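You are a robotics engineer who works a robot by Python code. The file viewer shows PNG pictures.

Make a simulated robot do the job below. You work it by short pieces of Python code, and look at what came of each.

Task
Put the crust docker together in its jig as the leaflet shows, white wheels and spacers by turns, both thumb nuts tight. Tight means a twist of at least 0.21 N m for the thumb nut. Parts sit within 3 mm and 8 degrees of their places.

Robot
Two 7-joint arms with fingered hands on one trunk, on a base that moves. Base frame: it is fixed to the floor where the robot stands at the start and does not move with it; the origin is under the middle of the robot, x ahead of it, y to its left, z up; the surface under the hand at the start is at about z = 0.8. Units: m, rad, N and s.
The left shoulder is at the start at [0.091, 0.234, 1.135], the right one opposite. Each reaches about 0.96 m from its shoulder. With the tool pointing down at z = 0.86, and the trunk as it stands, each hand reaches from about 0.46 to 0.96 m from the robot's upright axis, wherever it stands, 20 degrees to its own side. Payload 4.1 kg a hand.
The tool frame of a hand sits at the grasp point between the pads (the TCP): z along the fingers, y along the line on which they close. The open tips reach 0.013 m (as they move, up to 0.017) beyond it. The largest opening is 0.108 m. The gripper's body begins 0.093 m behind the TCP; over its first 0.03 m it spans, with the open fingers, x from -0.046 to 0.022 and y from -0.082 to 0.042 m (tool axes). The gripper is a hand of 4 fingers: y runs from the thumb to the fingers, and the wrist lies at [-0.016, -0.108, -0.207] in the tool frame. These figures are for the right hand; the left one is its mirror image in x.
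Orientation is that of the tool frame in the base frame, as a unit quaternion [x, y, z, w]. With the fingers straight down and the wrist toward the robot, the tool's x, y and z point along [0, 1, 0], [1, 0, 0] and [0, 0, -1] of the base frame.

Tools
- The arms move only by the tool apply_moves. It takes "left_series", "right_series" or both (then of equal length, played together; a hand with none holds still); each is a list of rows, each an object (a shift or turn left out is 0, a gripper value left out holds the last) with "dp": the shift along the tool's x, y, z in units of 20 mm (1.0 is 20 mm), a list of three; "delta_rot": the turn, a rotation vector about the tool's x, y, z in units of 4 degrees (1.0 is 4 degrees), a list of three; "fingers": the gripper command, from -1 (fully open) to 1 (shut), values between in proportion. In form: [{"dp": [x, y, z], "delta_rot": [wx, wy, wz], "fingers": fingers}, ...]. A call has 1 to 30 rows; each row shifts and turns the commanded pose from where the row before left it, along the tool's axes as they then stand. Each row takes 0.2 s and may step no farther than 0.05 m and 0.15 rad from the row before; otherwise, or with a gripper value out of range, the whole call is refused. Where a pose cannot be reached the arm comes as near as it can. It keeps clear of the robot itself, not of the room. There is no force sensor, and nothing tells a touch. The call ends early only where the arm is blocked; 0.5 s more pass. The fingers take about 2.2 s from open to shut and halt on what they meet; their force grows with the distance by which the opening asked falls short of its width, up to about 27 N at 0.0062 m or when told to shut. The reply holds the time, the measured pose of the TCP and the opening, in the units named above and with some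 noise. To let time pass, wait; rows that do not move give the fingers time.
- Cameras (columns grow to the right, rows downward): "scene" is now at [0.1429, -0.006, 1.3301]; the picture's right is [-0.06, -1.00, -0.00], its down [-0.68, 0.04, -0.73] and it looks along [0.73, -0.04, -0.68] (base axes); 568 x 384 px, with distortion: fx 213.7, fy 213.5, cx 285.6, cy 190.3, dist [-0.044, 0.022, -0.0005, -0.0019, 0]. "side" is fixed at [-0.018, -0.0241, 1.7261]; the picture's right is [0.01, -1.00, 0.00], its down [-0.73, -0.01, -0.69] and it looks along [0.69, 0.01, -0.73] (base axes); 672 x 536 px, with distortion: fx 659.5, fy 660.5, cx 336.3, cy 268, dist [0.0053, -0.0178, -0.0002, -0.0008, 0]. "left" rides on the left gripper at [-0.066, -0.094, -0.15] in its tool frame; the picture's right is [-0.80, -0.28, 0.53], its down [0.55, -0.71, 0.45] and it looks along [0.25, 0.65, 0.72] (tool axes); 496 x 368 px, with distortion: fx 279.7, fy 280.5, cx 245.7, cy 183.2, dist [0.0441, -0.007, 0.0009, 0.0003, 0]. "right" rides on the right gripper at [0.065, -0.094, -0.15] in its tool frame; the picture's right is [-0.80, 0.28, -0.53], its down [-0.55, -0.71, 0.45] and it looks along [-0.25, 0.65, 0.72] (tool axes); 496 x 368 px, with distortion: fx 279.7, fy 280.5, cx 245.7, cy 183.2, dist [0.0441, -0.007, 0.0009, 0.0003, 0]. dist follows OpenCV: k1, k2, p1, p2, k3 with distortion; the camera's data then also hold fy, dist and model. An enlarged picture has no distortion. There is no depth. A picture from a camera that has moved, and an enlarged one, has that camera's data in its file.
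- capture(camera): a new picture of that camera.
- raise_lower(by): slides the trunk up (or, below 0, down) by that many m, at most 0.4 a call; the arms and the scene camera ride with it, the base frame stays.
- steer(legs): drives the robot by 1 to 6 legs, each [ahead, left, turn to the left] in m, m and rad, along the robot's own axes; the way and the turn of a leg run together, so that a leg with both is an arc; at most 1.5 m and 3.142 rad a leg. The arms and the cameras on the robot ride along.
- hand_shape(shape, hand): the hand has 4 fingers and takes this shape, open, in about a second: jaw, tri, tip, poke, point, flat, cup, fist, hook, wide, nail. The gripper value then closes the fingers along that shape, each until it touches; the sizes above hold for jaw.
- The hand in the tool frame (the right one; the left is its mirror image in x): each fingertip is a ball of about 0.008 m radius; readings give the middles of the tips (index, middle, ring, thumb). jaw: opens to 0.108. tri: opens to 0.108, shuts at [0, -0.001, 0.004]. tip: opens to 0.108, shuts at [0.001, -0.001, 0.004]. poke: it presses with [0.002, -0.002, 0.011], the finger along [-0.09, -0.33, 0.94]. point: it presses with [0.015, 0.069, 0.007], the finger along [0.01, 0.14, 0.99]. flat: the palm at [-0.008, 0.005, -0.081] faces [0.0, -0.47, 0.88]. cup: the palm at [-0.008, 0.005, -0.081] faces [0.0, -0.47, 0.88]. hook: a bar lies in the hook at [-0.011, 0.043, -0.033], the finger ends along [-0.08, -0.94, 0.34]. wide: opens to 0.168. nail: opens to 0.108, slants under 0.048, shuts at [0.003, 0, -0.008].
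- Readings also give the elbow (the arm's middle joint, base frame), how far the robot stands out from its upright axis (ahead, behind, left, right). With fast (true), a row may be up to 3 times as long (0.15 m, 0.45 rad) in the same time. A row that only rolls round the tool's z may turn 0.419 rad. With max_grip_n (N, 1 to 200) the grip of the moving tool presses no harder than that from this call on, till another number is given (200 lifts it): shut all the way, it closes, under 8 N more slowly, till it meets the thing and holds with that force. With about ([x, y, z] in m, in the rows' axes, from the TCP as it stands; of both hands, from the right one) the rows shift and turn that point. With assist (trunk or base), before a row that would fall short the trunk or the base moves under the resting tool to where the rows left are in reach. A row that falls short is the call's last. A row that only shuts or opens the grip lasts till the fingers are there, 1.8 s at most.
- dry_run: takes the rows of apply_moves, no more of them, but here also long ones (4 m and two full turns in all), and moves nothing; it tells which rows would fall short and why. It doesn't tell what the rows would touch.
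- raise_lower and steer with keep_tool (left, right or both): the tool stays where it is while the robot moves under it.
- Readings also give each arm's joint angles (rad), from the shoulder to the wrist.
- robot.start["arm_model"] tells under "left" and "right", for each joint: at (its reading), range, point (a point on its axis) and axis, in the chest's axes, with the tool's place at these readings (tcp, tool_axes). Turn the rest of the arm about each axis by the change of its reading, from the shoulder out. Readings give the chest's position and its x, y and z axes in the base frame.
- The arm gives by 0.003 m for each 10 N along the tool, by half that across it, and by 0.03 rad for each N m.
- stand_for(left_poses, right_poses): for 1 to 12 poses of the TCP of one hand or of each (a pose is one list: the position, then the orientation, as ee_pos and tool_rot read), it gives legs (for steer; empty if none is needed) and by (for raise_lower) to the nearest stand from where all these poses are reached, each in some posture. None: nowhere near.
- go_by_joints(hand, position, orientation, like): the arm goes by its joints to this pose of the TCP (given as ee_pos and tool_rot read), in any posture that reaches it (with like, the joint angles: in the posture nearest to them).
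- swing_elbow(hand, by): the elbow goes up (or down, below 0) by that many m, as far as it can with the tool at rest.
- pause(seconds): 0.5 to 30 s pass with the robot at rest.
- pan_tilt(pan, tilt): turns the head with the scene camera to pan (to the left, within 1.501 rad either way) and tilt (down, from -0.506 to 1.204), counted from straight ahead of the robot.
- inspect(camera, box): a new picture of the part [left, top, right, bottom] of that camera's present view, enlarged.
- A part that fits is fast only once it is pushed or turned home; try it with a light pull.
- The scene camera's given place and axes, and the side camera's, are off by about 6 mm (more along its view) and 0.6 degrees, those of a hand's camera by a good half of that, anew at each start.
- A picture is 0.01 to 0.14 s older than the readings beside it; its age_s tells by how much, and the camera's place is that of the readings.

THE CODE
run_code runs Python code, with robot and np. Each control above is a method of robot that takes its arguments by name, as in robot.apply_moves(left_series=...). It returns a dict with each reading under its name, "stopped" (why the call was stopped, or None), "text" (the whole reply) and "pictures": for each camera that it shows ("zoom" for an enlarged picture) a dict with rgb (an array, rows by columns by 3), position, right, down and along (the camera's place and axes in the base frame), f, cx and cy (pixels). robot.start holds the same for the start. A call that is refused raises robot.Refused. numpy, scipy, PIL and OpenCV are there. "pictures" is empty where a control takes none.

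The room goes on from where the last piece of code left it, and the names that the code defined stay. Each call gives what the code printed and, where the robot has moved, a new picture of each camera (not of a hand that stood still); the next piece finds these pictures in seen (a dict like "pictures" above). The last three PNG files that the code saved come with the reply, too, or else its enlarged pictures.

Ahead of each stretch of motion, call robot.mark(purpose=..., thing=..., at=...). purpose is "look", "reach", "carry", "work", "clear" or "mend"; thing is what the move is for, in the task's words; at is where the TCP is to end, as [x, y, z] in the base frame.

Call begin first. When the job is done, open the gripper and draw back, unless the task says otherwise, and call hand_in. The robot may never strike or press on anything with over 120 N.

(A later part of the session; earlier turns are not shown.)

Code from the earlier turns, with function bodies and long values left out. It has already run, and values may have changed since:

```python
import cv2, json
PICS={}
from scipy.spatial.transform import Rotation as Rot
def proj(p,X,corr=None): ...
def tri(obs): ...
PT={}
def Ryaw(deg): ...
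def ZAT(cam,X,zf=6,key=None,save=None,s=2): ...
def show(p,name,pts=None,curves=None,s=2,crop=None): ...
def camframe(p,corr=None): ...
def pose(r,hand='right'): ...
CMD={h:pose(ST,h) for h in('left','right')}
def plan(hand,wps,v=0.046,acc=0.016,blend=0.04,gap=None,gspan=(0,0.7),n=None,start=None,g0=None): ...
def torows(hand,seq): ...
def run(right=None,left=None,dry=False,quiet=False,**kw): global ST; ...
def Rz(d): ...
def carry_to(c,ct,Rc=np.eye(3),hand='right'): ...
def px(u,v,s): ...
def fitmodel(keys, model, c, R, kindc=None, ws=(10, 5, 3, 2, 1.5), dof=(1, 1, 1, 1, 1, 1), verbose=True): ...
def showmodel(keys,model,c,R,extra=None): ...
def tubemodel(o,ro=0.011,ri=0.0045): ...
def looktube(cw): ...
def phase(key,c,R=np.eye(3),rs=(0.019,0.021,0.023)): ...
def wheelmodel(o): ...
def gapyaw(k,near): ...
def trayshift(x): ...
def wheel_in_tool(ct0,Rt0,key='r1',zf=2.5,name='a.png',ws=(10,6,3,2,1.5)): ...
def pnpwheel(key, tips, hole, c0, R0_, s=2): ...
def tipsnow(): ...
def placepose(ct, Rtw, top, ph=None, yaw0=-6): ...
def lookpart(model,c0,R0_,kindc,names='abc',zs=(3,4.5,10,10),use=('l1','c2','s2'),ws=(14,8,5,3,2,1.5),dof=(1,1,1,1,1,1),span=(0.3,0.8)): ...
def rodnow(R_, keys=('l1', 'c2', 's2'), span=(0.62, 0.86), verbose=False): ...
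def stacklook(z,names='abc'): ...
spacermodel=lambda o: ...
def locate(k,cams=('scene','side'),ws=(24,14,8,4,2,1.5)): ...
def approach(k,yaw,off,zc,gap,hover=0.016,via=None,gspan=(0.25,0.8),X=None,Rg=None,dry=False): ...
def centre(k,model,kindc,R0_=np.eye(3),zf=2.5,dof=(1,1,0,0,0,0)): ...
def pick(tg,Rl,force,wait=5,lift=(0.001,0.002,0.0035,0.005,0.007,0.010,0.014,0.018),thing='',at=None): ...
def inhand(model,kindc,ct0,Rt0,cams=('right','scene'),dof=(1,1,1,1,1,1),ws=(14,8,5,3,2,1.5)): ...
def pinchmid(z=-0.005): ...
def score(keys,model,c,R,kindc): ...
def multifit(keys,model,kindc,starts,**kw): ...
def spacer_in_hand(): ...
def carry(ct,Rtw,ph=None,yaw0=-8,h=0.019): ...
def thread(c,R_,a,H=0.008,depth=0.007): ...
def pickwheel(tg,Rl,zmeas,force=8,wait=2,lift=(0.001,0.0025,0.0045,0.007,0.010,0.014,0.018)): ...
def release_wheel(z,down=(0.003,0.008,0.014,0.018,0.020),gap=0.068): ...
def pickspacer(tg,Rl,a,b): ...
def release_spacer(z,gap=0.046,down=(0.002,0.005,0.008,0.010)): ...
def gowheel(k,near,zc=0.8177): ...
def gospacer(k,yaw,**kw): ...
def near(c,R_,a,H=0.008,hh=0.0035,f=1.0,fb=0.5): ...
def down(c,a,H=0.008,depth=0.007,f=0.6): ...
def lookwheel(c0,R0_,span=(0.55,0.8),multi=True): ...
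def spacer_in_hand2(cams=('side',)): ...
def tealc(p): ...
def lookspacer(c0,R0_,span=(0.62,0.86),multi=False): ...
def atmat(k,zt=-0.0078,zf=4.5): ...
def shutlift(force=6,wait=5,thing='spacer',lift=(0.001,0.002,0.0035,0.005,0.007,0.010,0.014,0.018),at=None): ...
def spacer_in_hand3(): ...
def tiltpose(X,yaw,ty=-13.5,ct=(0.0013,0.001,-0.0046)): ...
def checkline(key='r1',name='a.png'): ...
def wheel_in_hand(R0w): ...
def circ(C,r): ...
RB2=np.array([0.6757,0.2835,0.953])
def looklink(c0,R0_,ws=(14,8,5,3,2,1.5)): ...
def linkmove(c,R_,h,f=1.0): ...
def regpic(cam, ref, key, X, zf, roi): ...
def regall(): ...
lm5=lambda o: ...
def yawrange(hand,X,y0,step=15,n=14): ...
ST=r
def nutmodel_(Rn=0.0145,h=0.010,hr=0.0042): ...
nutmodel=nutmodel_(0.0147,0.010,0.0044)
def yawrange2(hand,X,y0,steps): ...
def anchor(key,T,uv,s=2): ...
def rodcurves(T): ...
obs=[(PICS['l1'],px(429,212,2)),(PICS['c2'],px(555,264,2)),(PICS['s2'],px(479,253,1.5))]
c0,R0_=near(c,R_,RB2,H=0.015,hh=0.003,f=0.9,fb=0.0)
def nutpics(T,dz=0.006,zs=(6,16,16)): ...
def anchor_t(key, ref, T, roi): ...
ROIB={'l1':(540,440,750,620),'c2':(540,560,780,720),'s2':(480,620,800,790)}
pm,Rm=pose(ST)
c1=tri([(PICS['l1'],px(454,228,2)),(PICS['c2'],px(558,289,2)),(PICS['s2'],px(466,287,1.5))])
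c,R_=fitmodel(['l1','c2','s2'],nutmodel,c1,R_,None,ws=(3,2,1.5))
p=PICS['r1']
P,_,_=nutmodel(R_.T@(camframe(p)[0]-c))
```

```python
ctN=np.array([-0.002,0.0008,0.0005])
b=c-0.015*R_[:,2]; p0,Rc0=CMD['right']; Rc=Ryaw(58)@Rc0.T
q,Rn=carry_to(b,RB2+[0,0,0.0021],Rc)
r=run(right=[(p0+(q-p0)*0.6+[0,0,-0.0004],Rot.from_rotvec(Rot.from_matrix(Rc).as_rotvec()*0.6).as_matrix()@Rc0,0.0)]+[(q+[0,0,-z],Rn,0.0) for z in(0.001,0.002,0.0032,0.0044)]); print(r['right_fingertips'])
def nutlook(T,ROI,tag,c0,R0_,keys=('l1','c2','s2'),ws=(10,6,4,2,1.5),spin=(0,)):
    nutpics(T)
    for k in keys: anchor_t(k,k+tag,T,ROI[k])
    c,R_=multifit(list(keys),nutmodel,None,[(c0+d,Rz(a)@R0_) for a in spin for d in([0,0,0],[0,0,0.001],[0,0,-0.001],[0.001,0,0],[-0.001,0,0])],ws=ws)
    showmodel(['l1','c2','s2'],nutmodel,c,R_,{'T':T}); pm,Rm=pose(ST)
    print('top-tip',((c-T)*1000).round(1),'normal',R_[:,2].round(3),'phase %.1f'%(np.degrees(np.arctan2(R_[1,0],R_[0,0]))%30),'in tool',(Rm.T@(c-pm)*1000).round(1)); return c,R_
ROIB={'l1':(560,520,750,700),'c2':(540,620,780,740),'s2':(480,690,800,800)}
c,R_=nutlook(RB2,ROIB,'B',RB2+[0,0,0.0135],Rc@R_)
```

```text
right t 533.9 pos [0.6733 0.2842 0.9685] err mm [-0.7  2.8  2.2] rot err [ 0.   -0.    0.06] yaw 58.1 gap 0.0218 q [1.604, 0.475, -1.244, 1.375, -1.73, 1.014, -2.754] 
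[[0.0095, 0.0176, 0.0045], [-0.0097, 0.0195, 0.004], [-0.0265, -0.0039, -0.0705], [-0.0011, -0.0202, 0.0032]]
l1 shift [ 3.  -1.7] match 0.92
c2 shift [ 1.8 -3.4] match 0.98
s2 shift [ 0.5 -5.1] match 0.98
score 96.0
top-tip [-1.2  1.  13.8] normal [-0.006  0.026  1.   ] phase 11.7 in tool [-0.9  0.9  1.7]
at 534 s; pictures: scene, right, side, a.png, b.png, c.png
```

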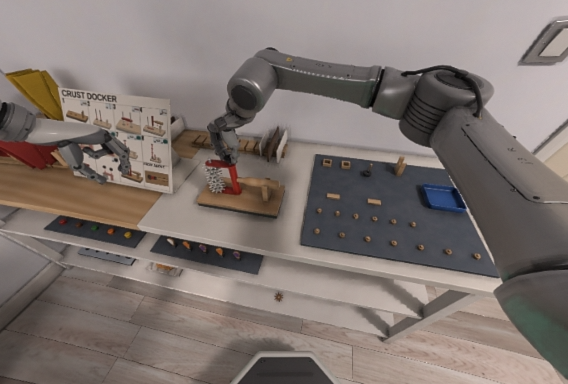

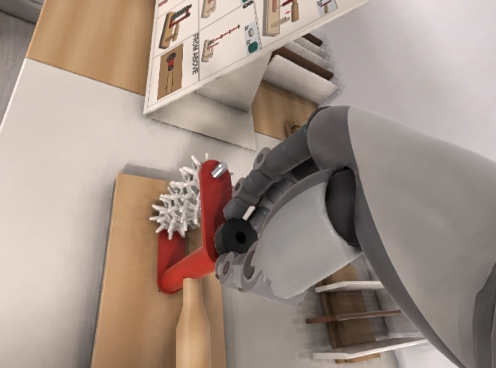

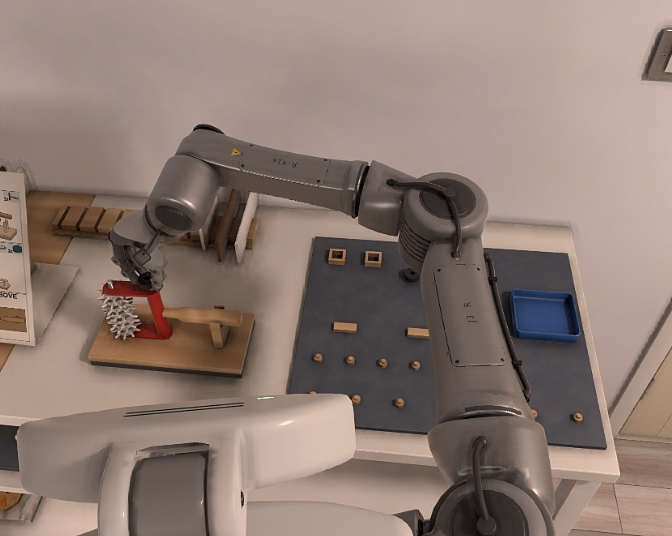

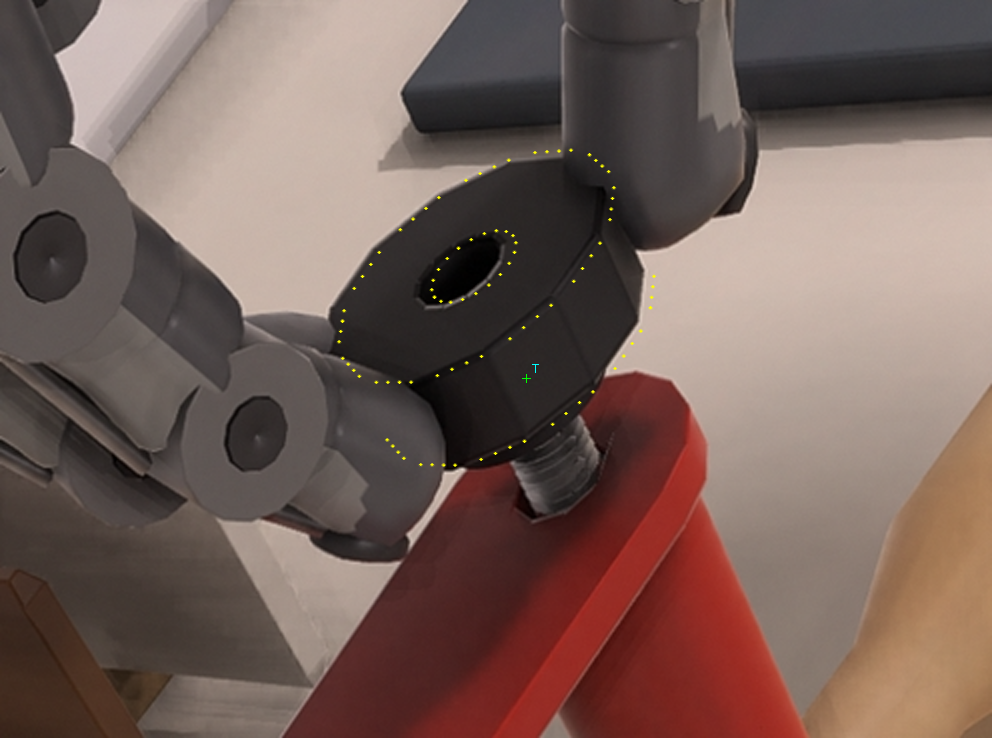

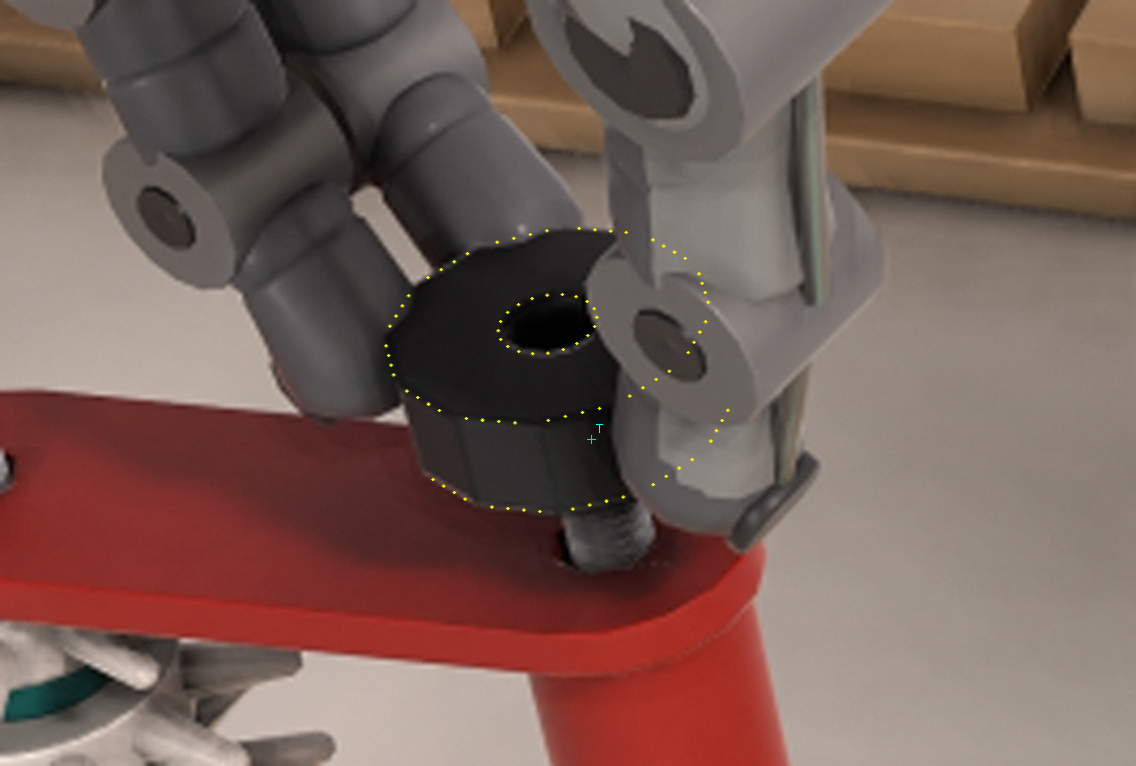

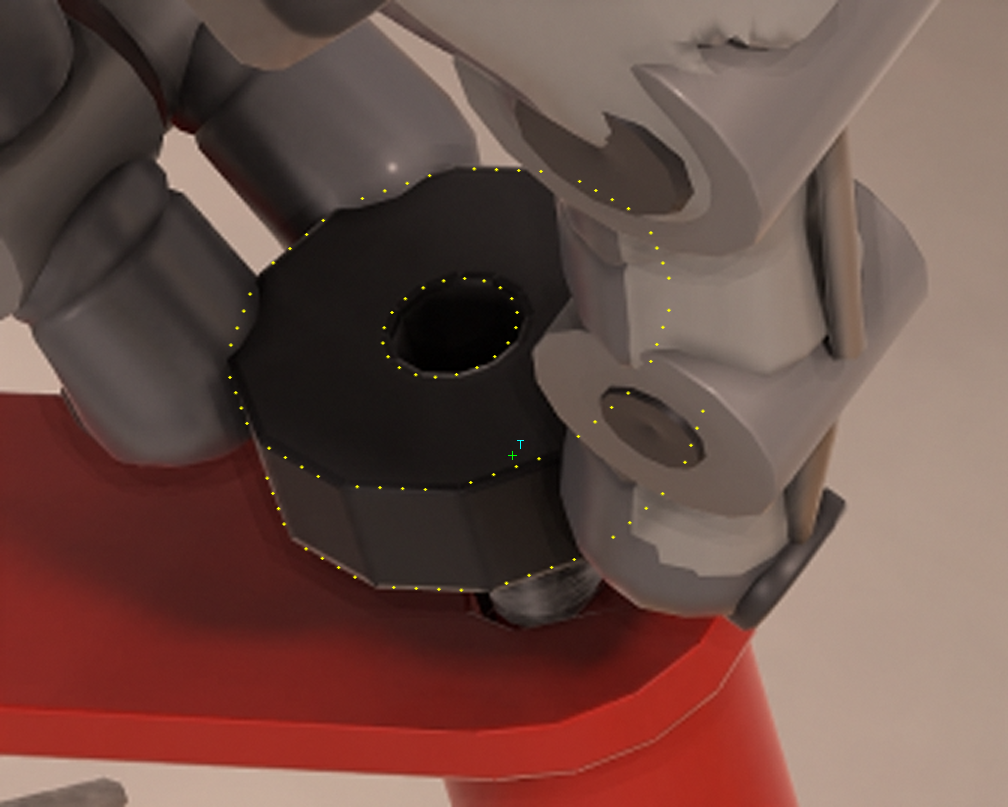

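```python
c1=tri([(PICS['l1'],px(462,271,2)),(PICS['c2'],px(550,324,2)),(PICS['s2'],px(456,326,1.5))]); print(((c1-RB2)*1000).round(1))
def turnseq(hand,y0,y1,ct,dz=0.0,dxy=(0,0),step=13,gap=0.0,start=None,ramp=2):
    p0,Rc0=start or CMD[hand]; A=p0+Rc0@ct; tot=y1-y0
    n=int(np.ceil(abs(tot)/step+ramp)); w=np.minimum(np.minimum(np.arange(n)+1,n-np.arange(n))/(ramp+1),1); u=np.cumsum(w)/w.sum()
    return [(A+np.array([*dxy,dz])*f-Rz(tot*f)@Rc0@ct,Rz(tot*f)@Rc0,gap) for f in u]
seq=turnseq('right',58,-70,ctN,dz=-0.002,dxy=(0.0006,0.0001)); print(len(seq))
run(right=seq,dry=True)
```

```text
[-0.1  1.1 13.2]
12
12 rows: every row is in reach
right fingertips at the last pose, as now bent (base frame): [[0.692, 0.271, 0.961], [0.675, 0.264, 0.961], [0.651, 0.28, 1.036], [0.67, 0.304, 0.962]]
at 534 s; pictures: scene, side
```

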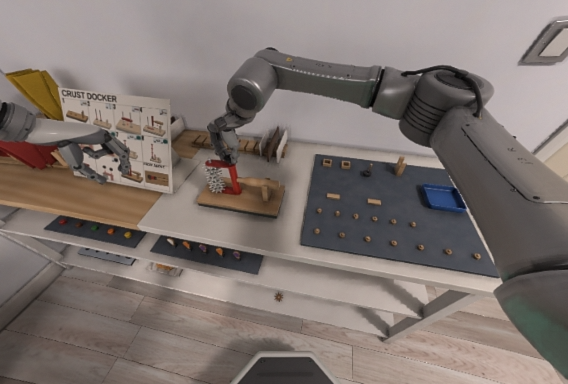

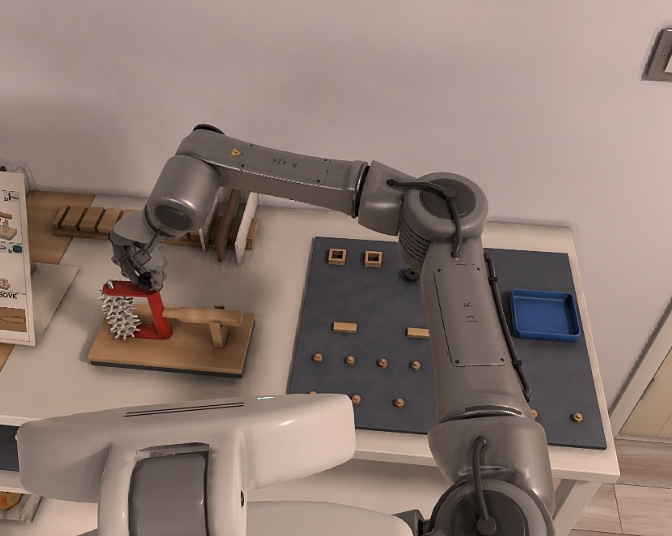

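```python
robot.mark(purpose='work',thing='thumb nut',at=[float(RB2[0]),float(RB2[1]),0.964])
seq=turnseq('right',58,-70,ctN,dz=-0.002,dxy=(0.0006,-0.0003))
r=run(right=seq); print(r['right_fingertips'])
nutpics(RB2)
for k in ROIB: anchor_t(k,k+'B',RB2,ROIB[k])
for k,nm in zip(['l1','c2','s2'],'abc'): show(PICS[k],nm+'.png',{'T':RB2,'12':RB2+[0,0,0.012]},s=2 if k!='s2' else 1.5)
```

```text
right t 536.8 pos [0.6774 0.2845 0.9668] err mm [-0.9  2.3  2.5] rot err [-0.25  0.07  0.04] yaw -70.0 gap 0.0225 q [1.918, -0.082, -1.573, 0.543, -1.62, 1.951, -0.92] 
[[0.0093, 0.0181, 0.004], [-0.009, 0.0186, 0.0044], [-0.0265, -0.0039, -0.0705], [-0.0011, -0.0202, 0.0032]]
l1 shift [-1.4 -0.9] match 0.89
c2 shift [-0.2 -4.9] match 0.98
s2 shift [ -2.  -10.1] match 0.97
at 537 s; pictures: scene, right, side, a.png, b.png, c.png
```

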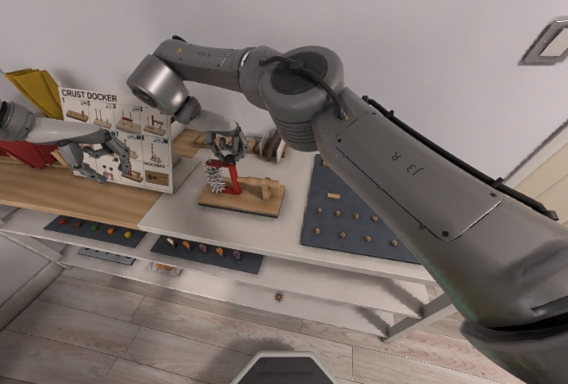

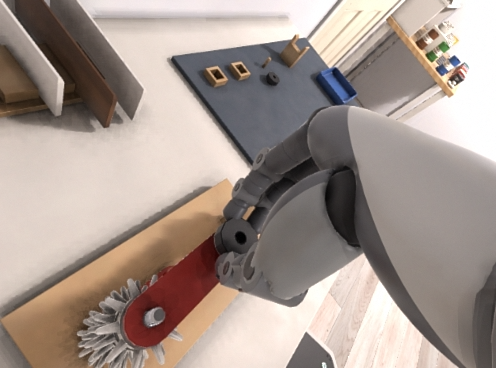

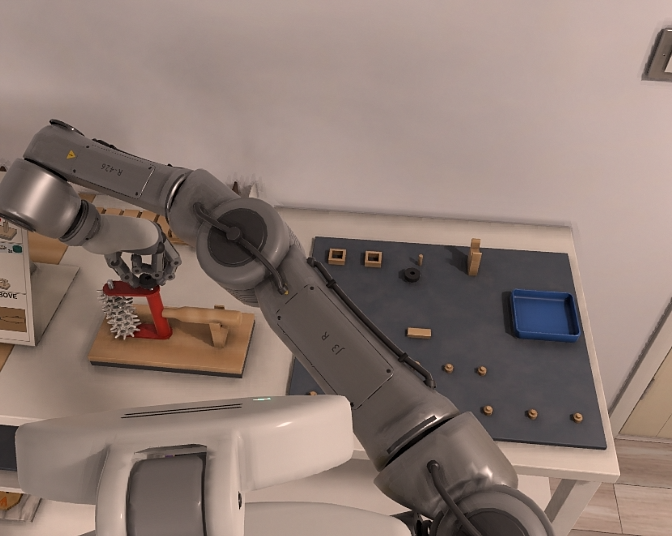

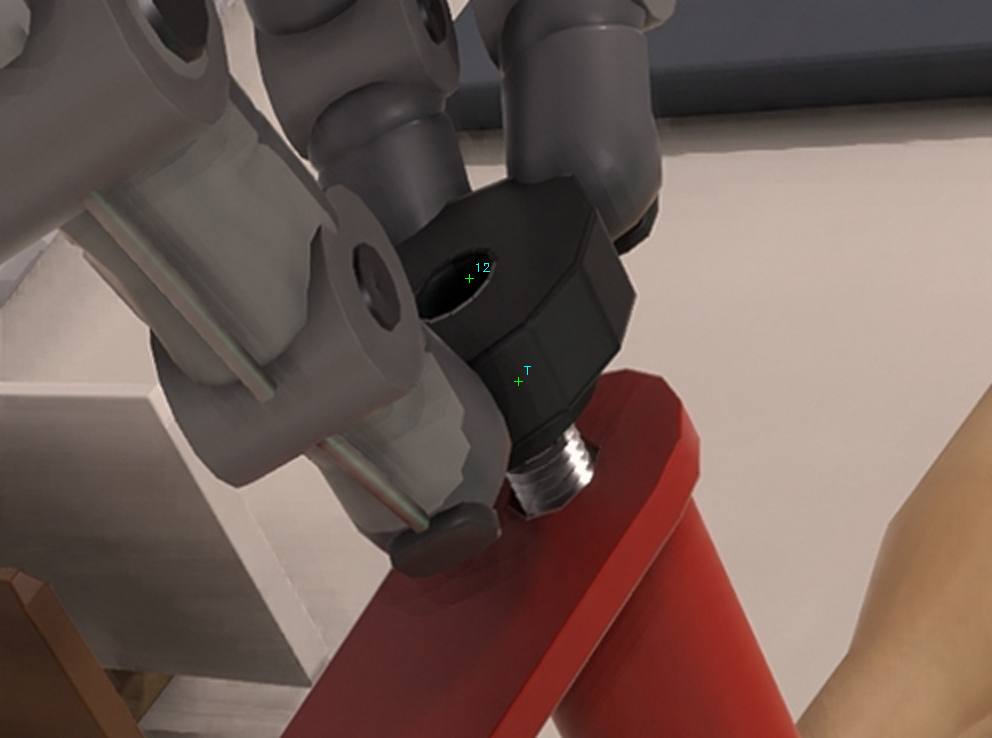

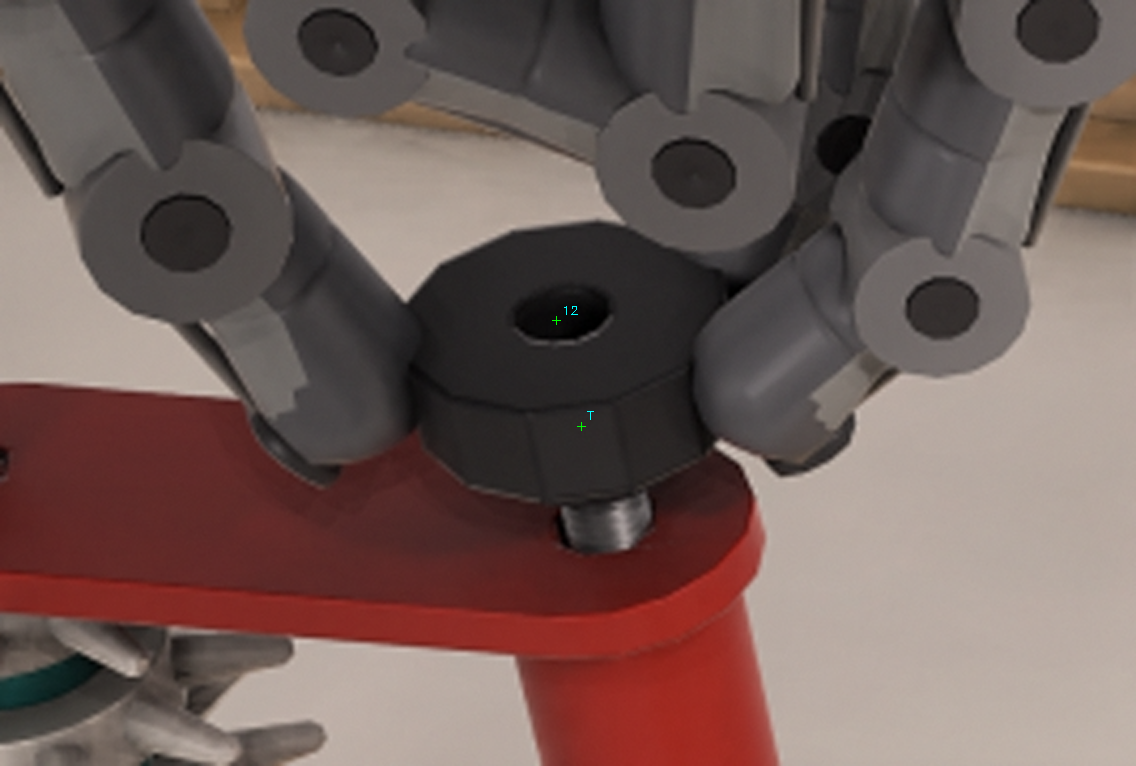

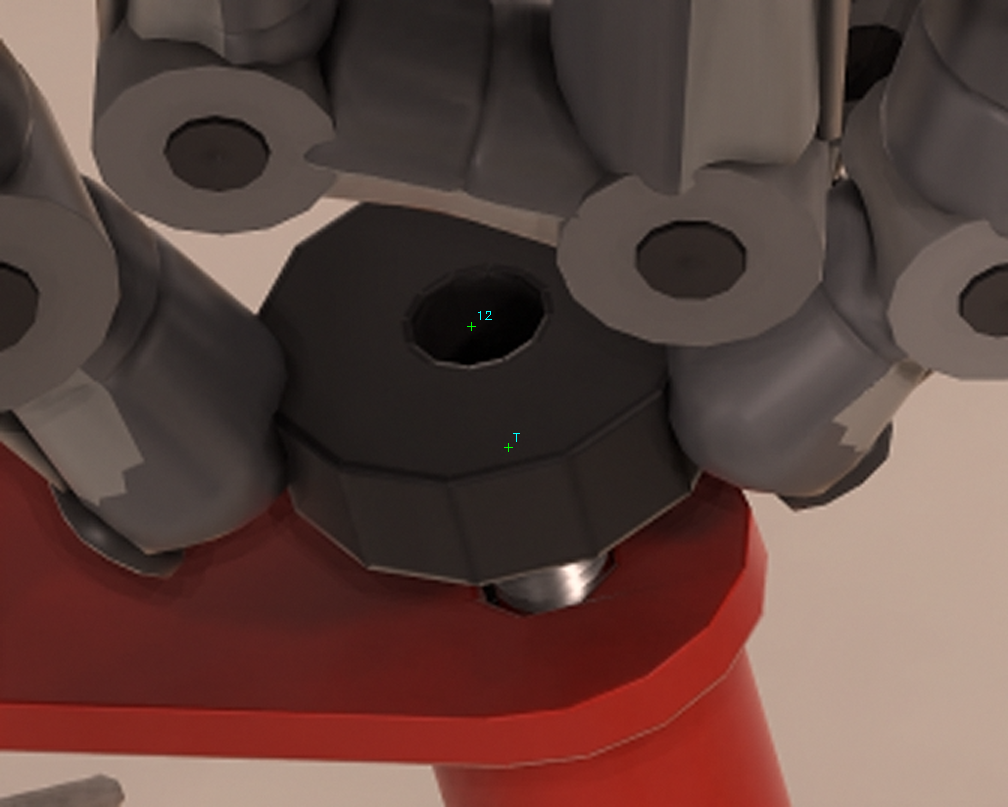

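```python
c1=tri([(PICS['l1'],px(455,286,2)),(PICS['c2'],px(562,313,2)),(PICS['s2'],px(478,316,1.5))]); print(((c1-RB2)*1000).round(1))
c,R_=multifit(['l1','c2','s2'],nutmodel,None,[(c1,Rz(a)) for a in(0,5,10,15,20,25)],ws=(4,3,2,1.5)); pm,Rm=pose(ST)
print('top-tip',((c-RB2)*1000).round(1),'normal',R_[:,2].round(3),'phase %.1f'%(np.degrees(np.arctan2(R_[1,0],R_[0,0]))%30),'in tool',(Rm.T@(c-pm)*1000).round(1))
showmodel(['l1','c2'],nutmodel,c,R_,{'T':RB2})
p=PICS['r1']; P,_,_=nutmodel(R_.T@(camframe(p)[0]-c)); show(p,'c.png',None,[c+P@R_.T])
```

```text
[ 1.9  0.1 11.3]
score 103.6
top-tip [ 1.7  0.  11.3] normal [ 0.014 -0.028  1.   ] phase 8.2 in tool [-0.3  0.9  2.5]
at 537 s; pictures: a.png, b.png, c.png
```

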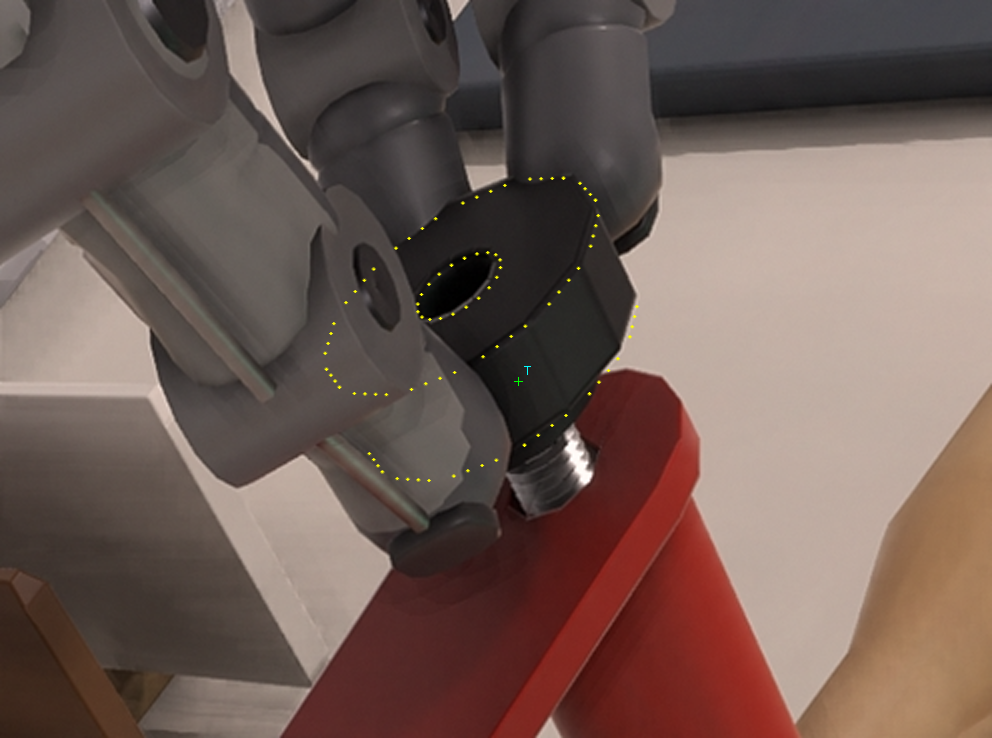

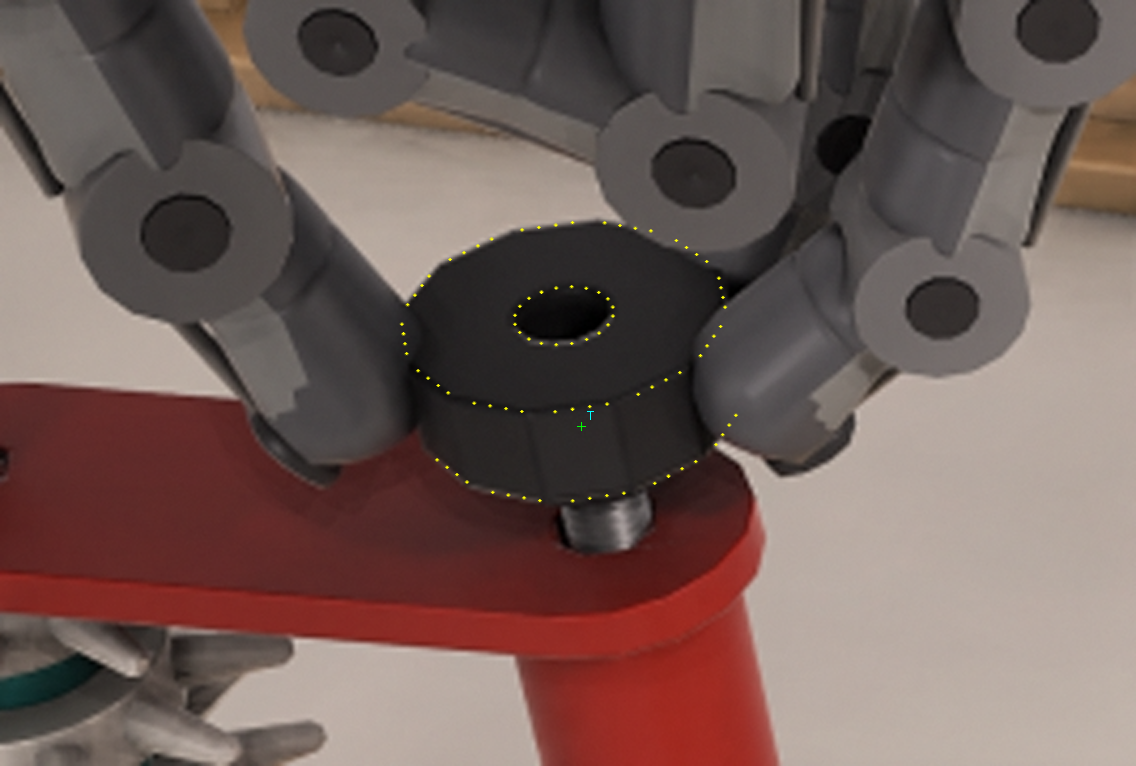

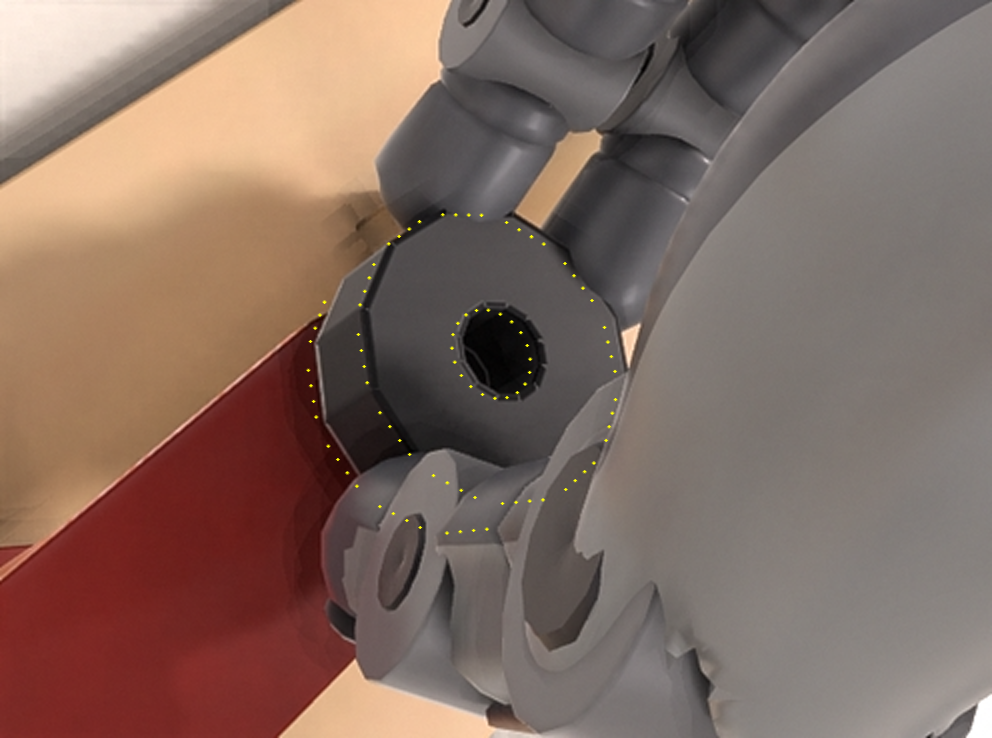

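```python
p0,Rc0=CMD['right']
r=run(right=[(p0+[-0.0006,0,0],Rc0,0.040),(p0+[-0.0012,0,0.0005],Rc0,0.040)]); print(r['right_fingertips'])
c,R_=nutlook(RB2,ROIB,'B',RB2+[0,0,0.011],R_,ws=(14,10,6,4,2,1.5))
```

```text
right t 538.7 pos [0.6764 0.2852 0.9682] err mm [-0.7  3.   3.4] rot err [-0.36  0.05  0.15] yaw -69.9 gap 0.0397 q [1.92, -0.08, -1.571, 0.55, -1.62, 1.953, -0.918] 
[[0.0101, 0.0285, 0.0043], [-0.0081, 0.0269, 0.0043], [-0.0276, -0.0085, -0.0605], [-0.0017, -0.0292, 0.0035]]
l1 shift [0.2 0.1] match 0.84
c2 shift [-0.8 -2.6] match 0.98
s2 shift [-2.4 -5.8] match 0.97
score 127.1
top-tip [-0.3 -0.4  8.6] normal [-0.016 -0.014  1.   ] phase 11.8 in tool [-1.6  1.6  6.6]
at 539 s; pictures: scene, right, side, a.png, b.png, c.png
```

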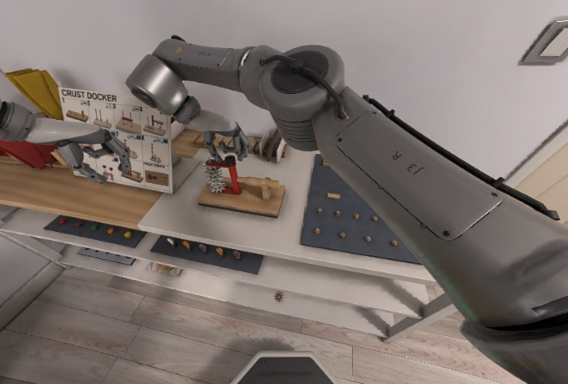

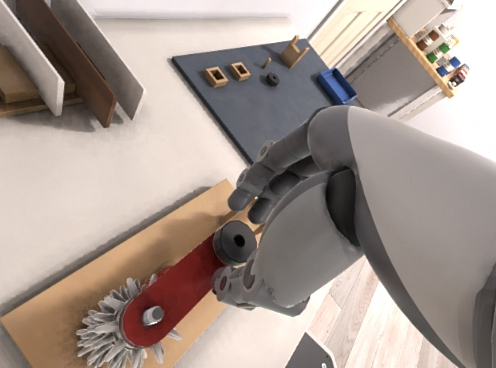

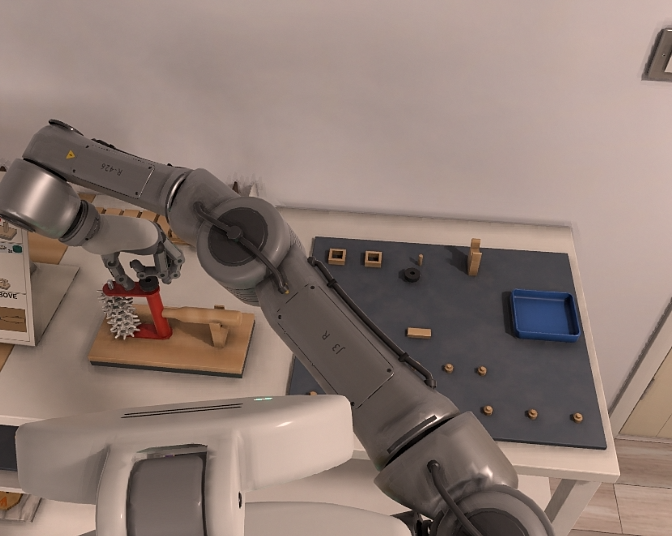

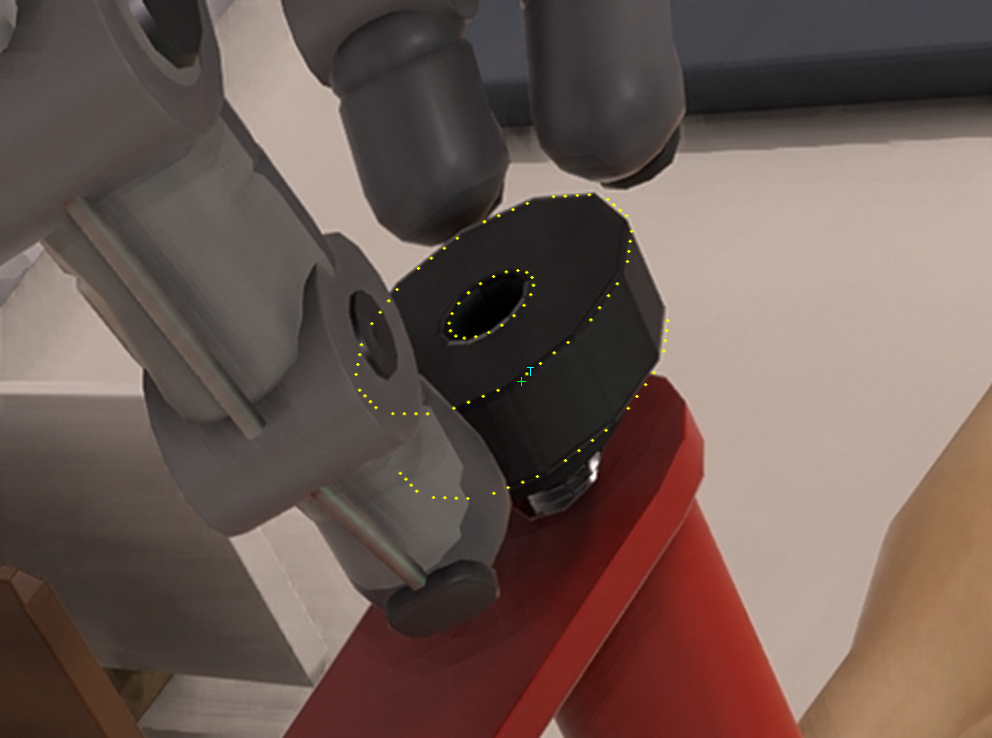

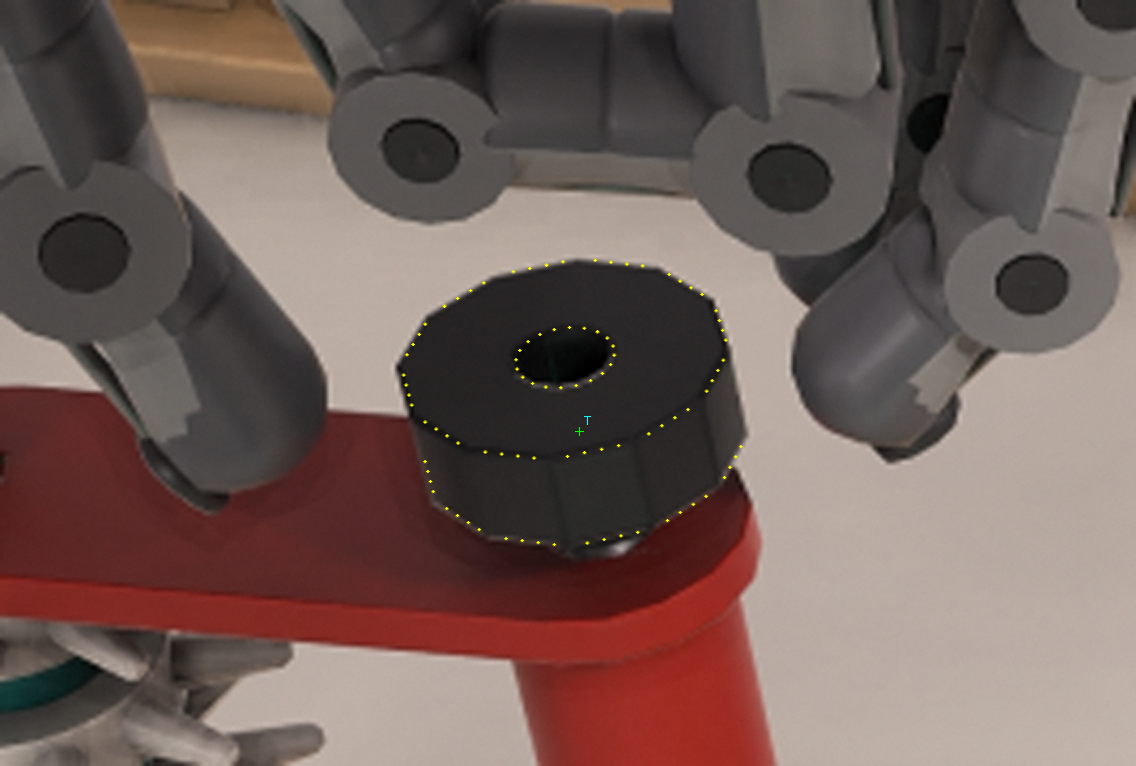

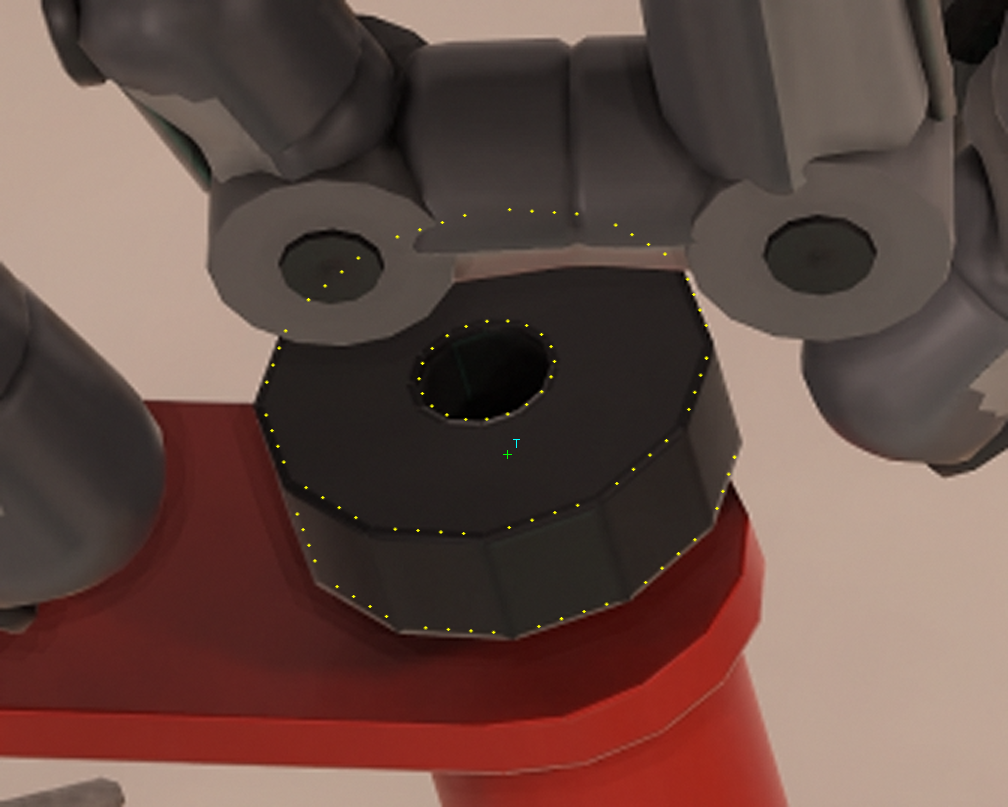

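```python
ZAT('side',[PT['nut1']+[0.015,-0.005,0]],10,'s2')
c,R_=multifit(['s2'],nutmodel,None,[(PT['nut1']*[1,1,0]+[0,0,0.8255],Rz(a)) for a in(0,10,20)],ws=(14,10,6,4,2,1.5),dof=(1,1,0,0,0,1))
print(c,np.degrees(np.arctan2(R_[1,0],R_[0,0]))%30)
cN1,RN1=c,R_
p=PICS['s2']; P,_,_=nutmodel(R_.T@(camframe(p)[0]-c)); show(p,'a.png',{'peg':np.array([0.863,-0.172,0.81]),'top':np.array([0.863,-0.172,0.835])},[c+P@R_.T],s=1.5)
```

```text
score 51.0
[ 0.8255 -0.152   0.8255] 27.50127748451665
at 539 s; pictures: a.png
```

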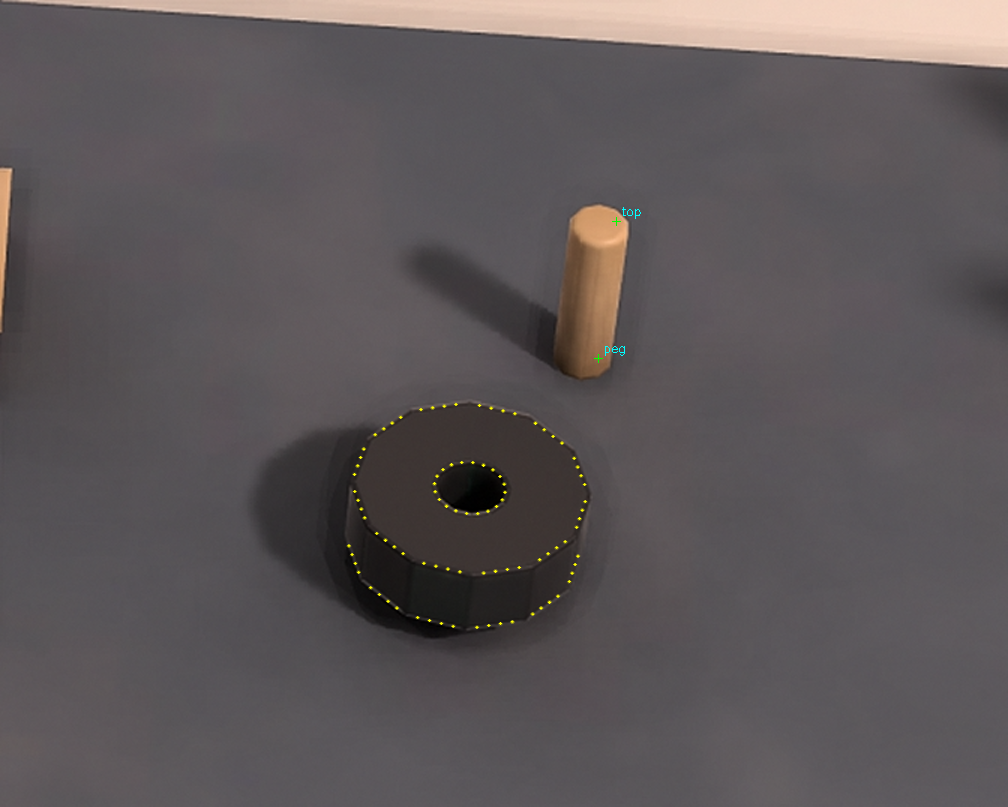

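```python
robot.mark(purpose='reach',thing='second thumb nut',at=[0.8255,-0.152,0.826])
p0,Rc0=CMD['right']; Rl=Ryaw(20); tg=cN1-Rl@np.array([-0.001,0.0,-0.0005])-np.array([-0.0015,0.0019,0.002])
seq=plan('right',[(p0+[0,0,0.045],Rc0,0.02),(tg+[-0.01,0.03,0.15],Rl,0.10),(tg+[0,0,0.028],Rl)])
print(len(seq)); d=robot.dry_run(right_series=torows('right',seq)); print(d['text'][:200])
if 'every row' in d['text']:
    r=run(right=seq); print(r['right_fingertips'])
    pm,Rm=pose(ST); ZAT('right',[cN1],3,'r1'); ZAT('scene',[cN1],10,'c2'); ZAT('side',[cN1],10,'s2')
    c,R_=fitmodel(['r1','c2','s2'],nutmodel,cN1,RN1,None,ws=(12,8,5,3,2,1.5),dof=(1,1,1,0,0,0)); showmodel(['r1','c2','s2'],nutmodel,c,R_); print('in tool',(Rm.T@(c-pm)*1000).round(1))
```

```text
19
every row is in reach
right fingertips at the last pose, as now bent (base frame): [[0.848, -0.132, 0.849], [0.855, -0.15, 0.849], [0.827, -0.179, 0.914], [0.799, -0.162, 0.85]]
right t 543.7 pos [ 0.8237 -0.1499  0.8526] err mm [-2.9  3.   1.6] rot err [-0.23 -0.12  0.04] yaw 20.0 gap 0.0397 q [1.45, 1.185, -1.663, 1.447, -1.646, 0.613, -2.69] 
[[0.0101, 0.0285, 0.0043], [-0.0081, 0.0269, 0.0043], [-0.0276, -0.0085, -0.0605], [-0.0017, -0.0292, 0.0035]]
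c [ 0.8278 -0.1524  0.8235] n [('right', 76), ('scene', 75), ('side', 82)] med res 0.26
in tool [-3.6  3.  29.2]
at 544 s; pictures: scene, right, side, a.png, b.png, c.png
```

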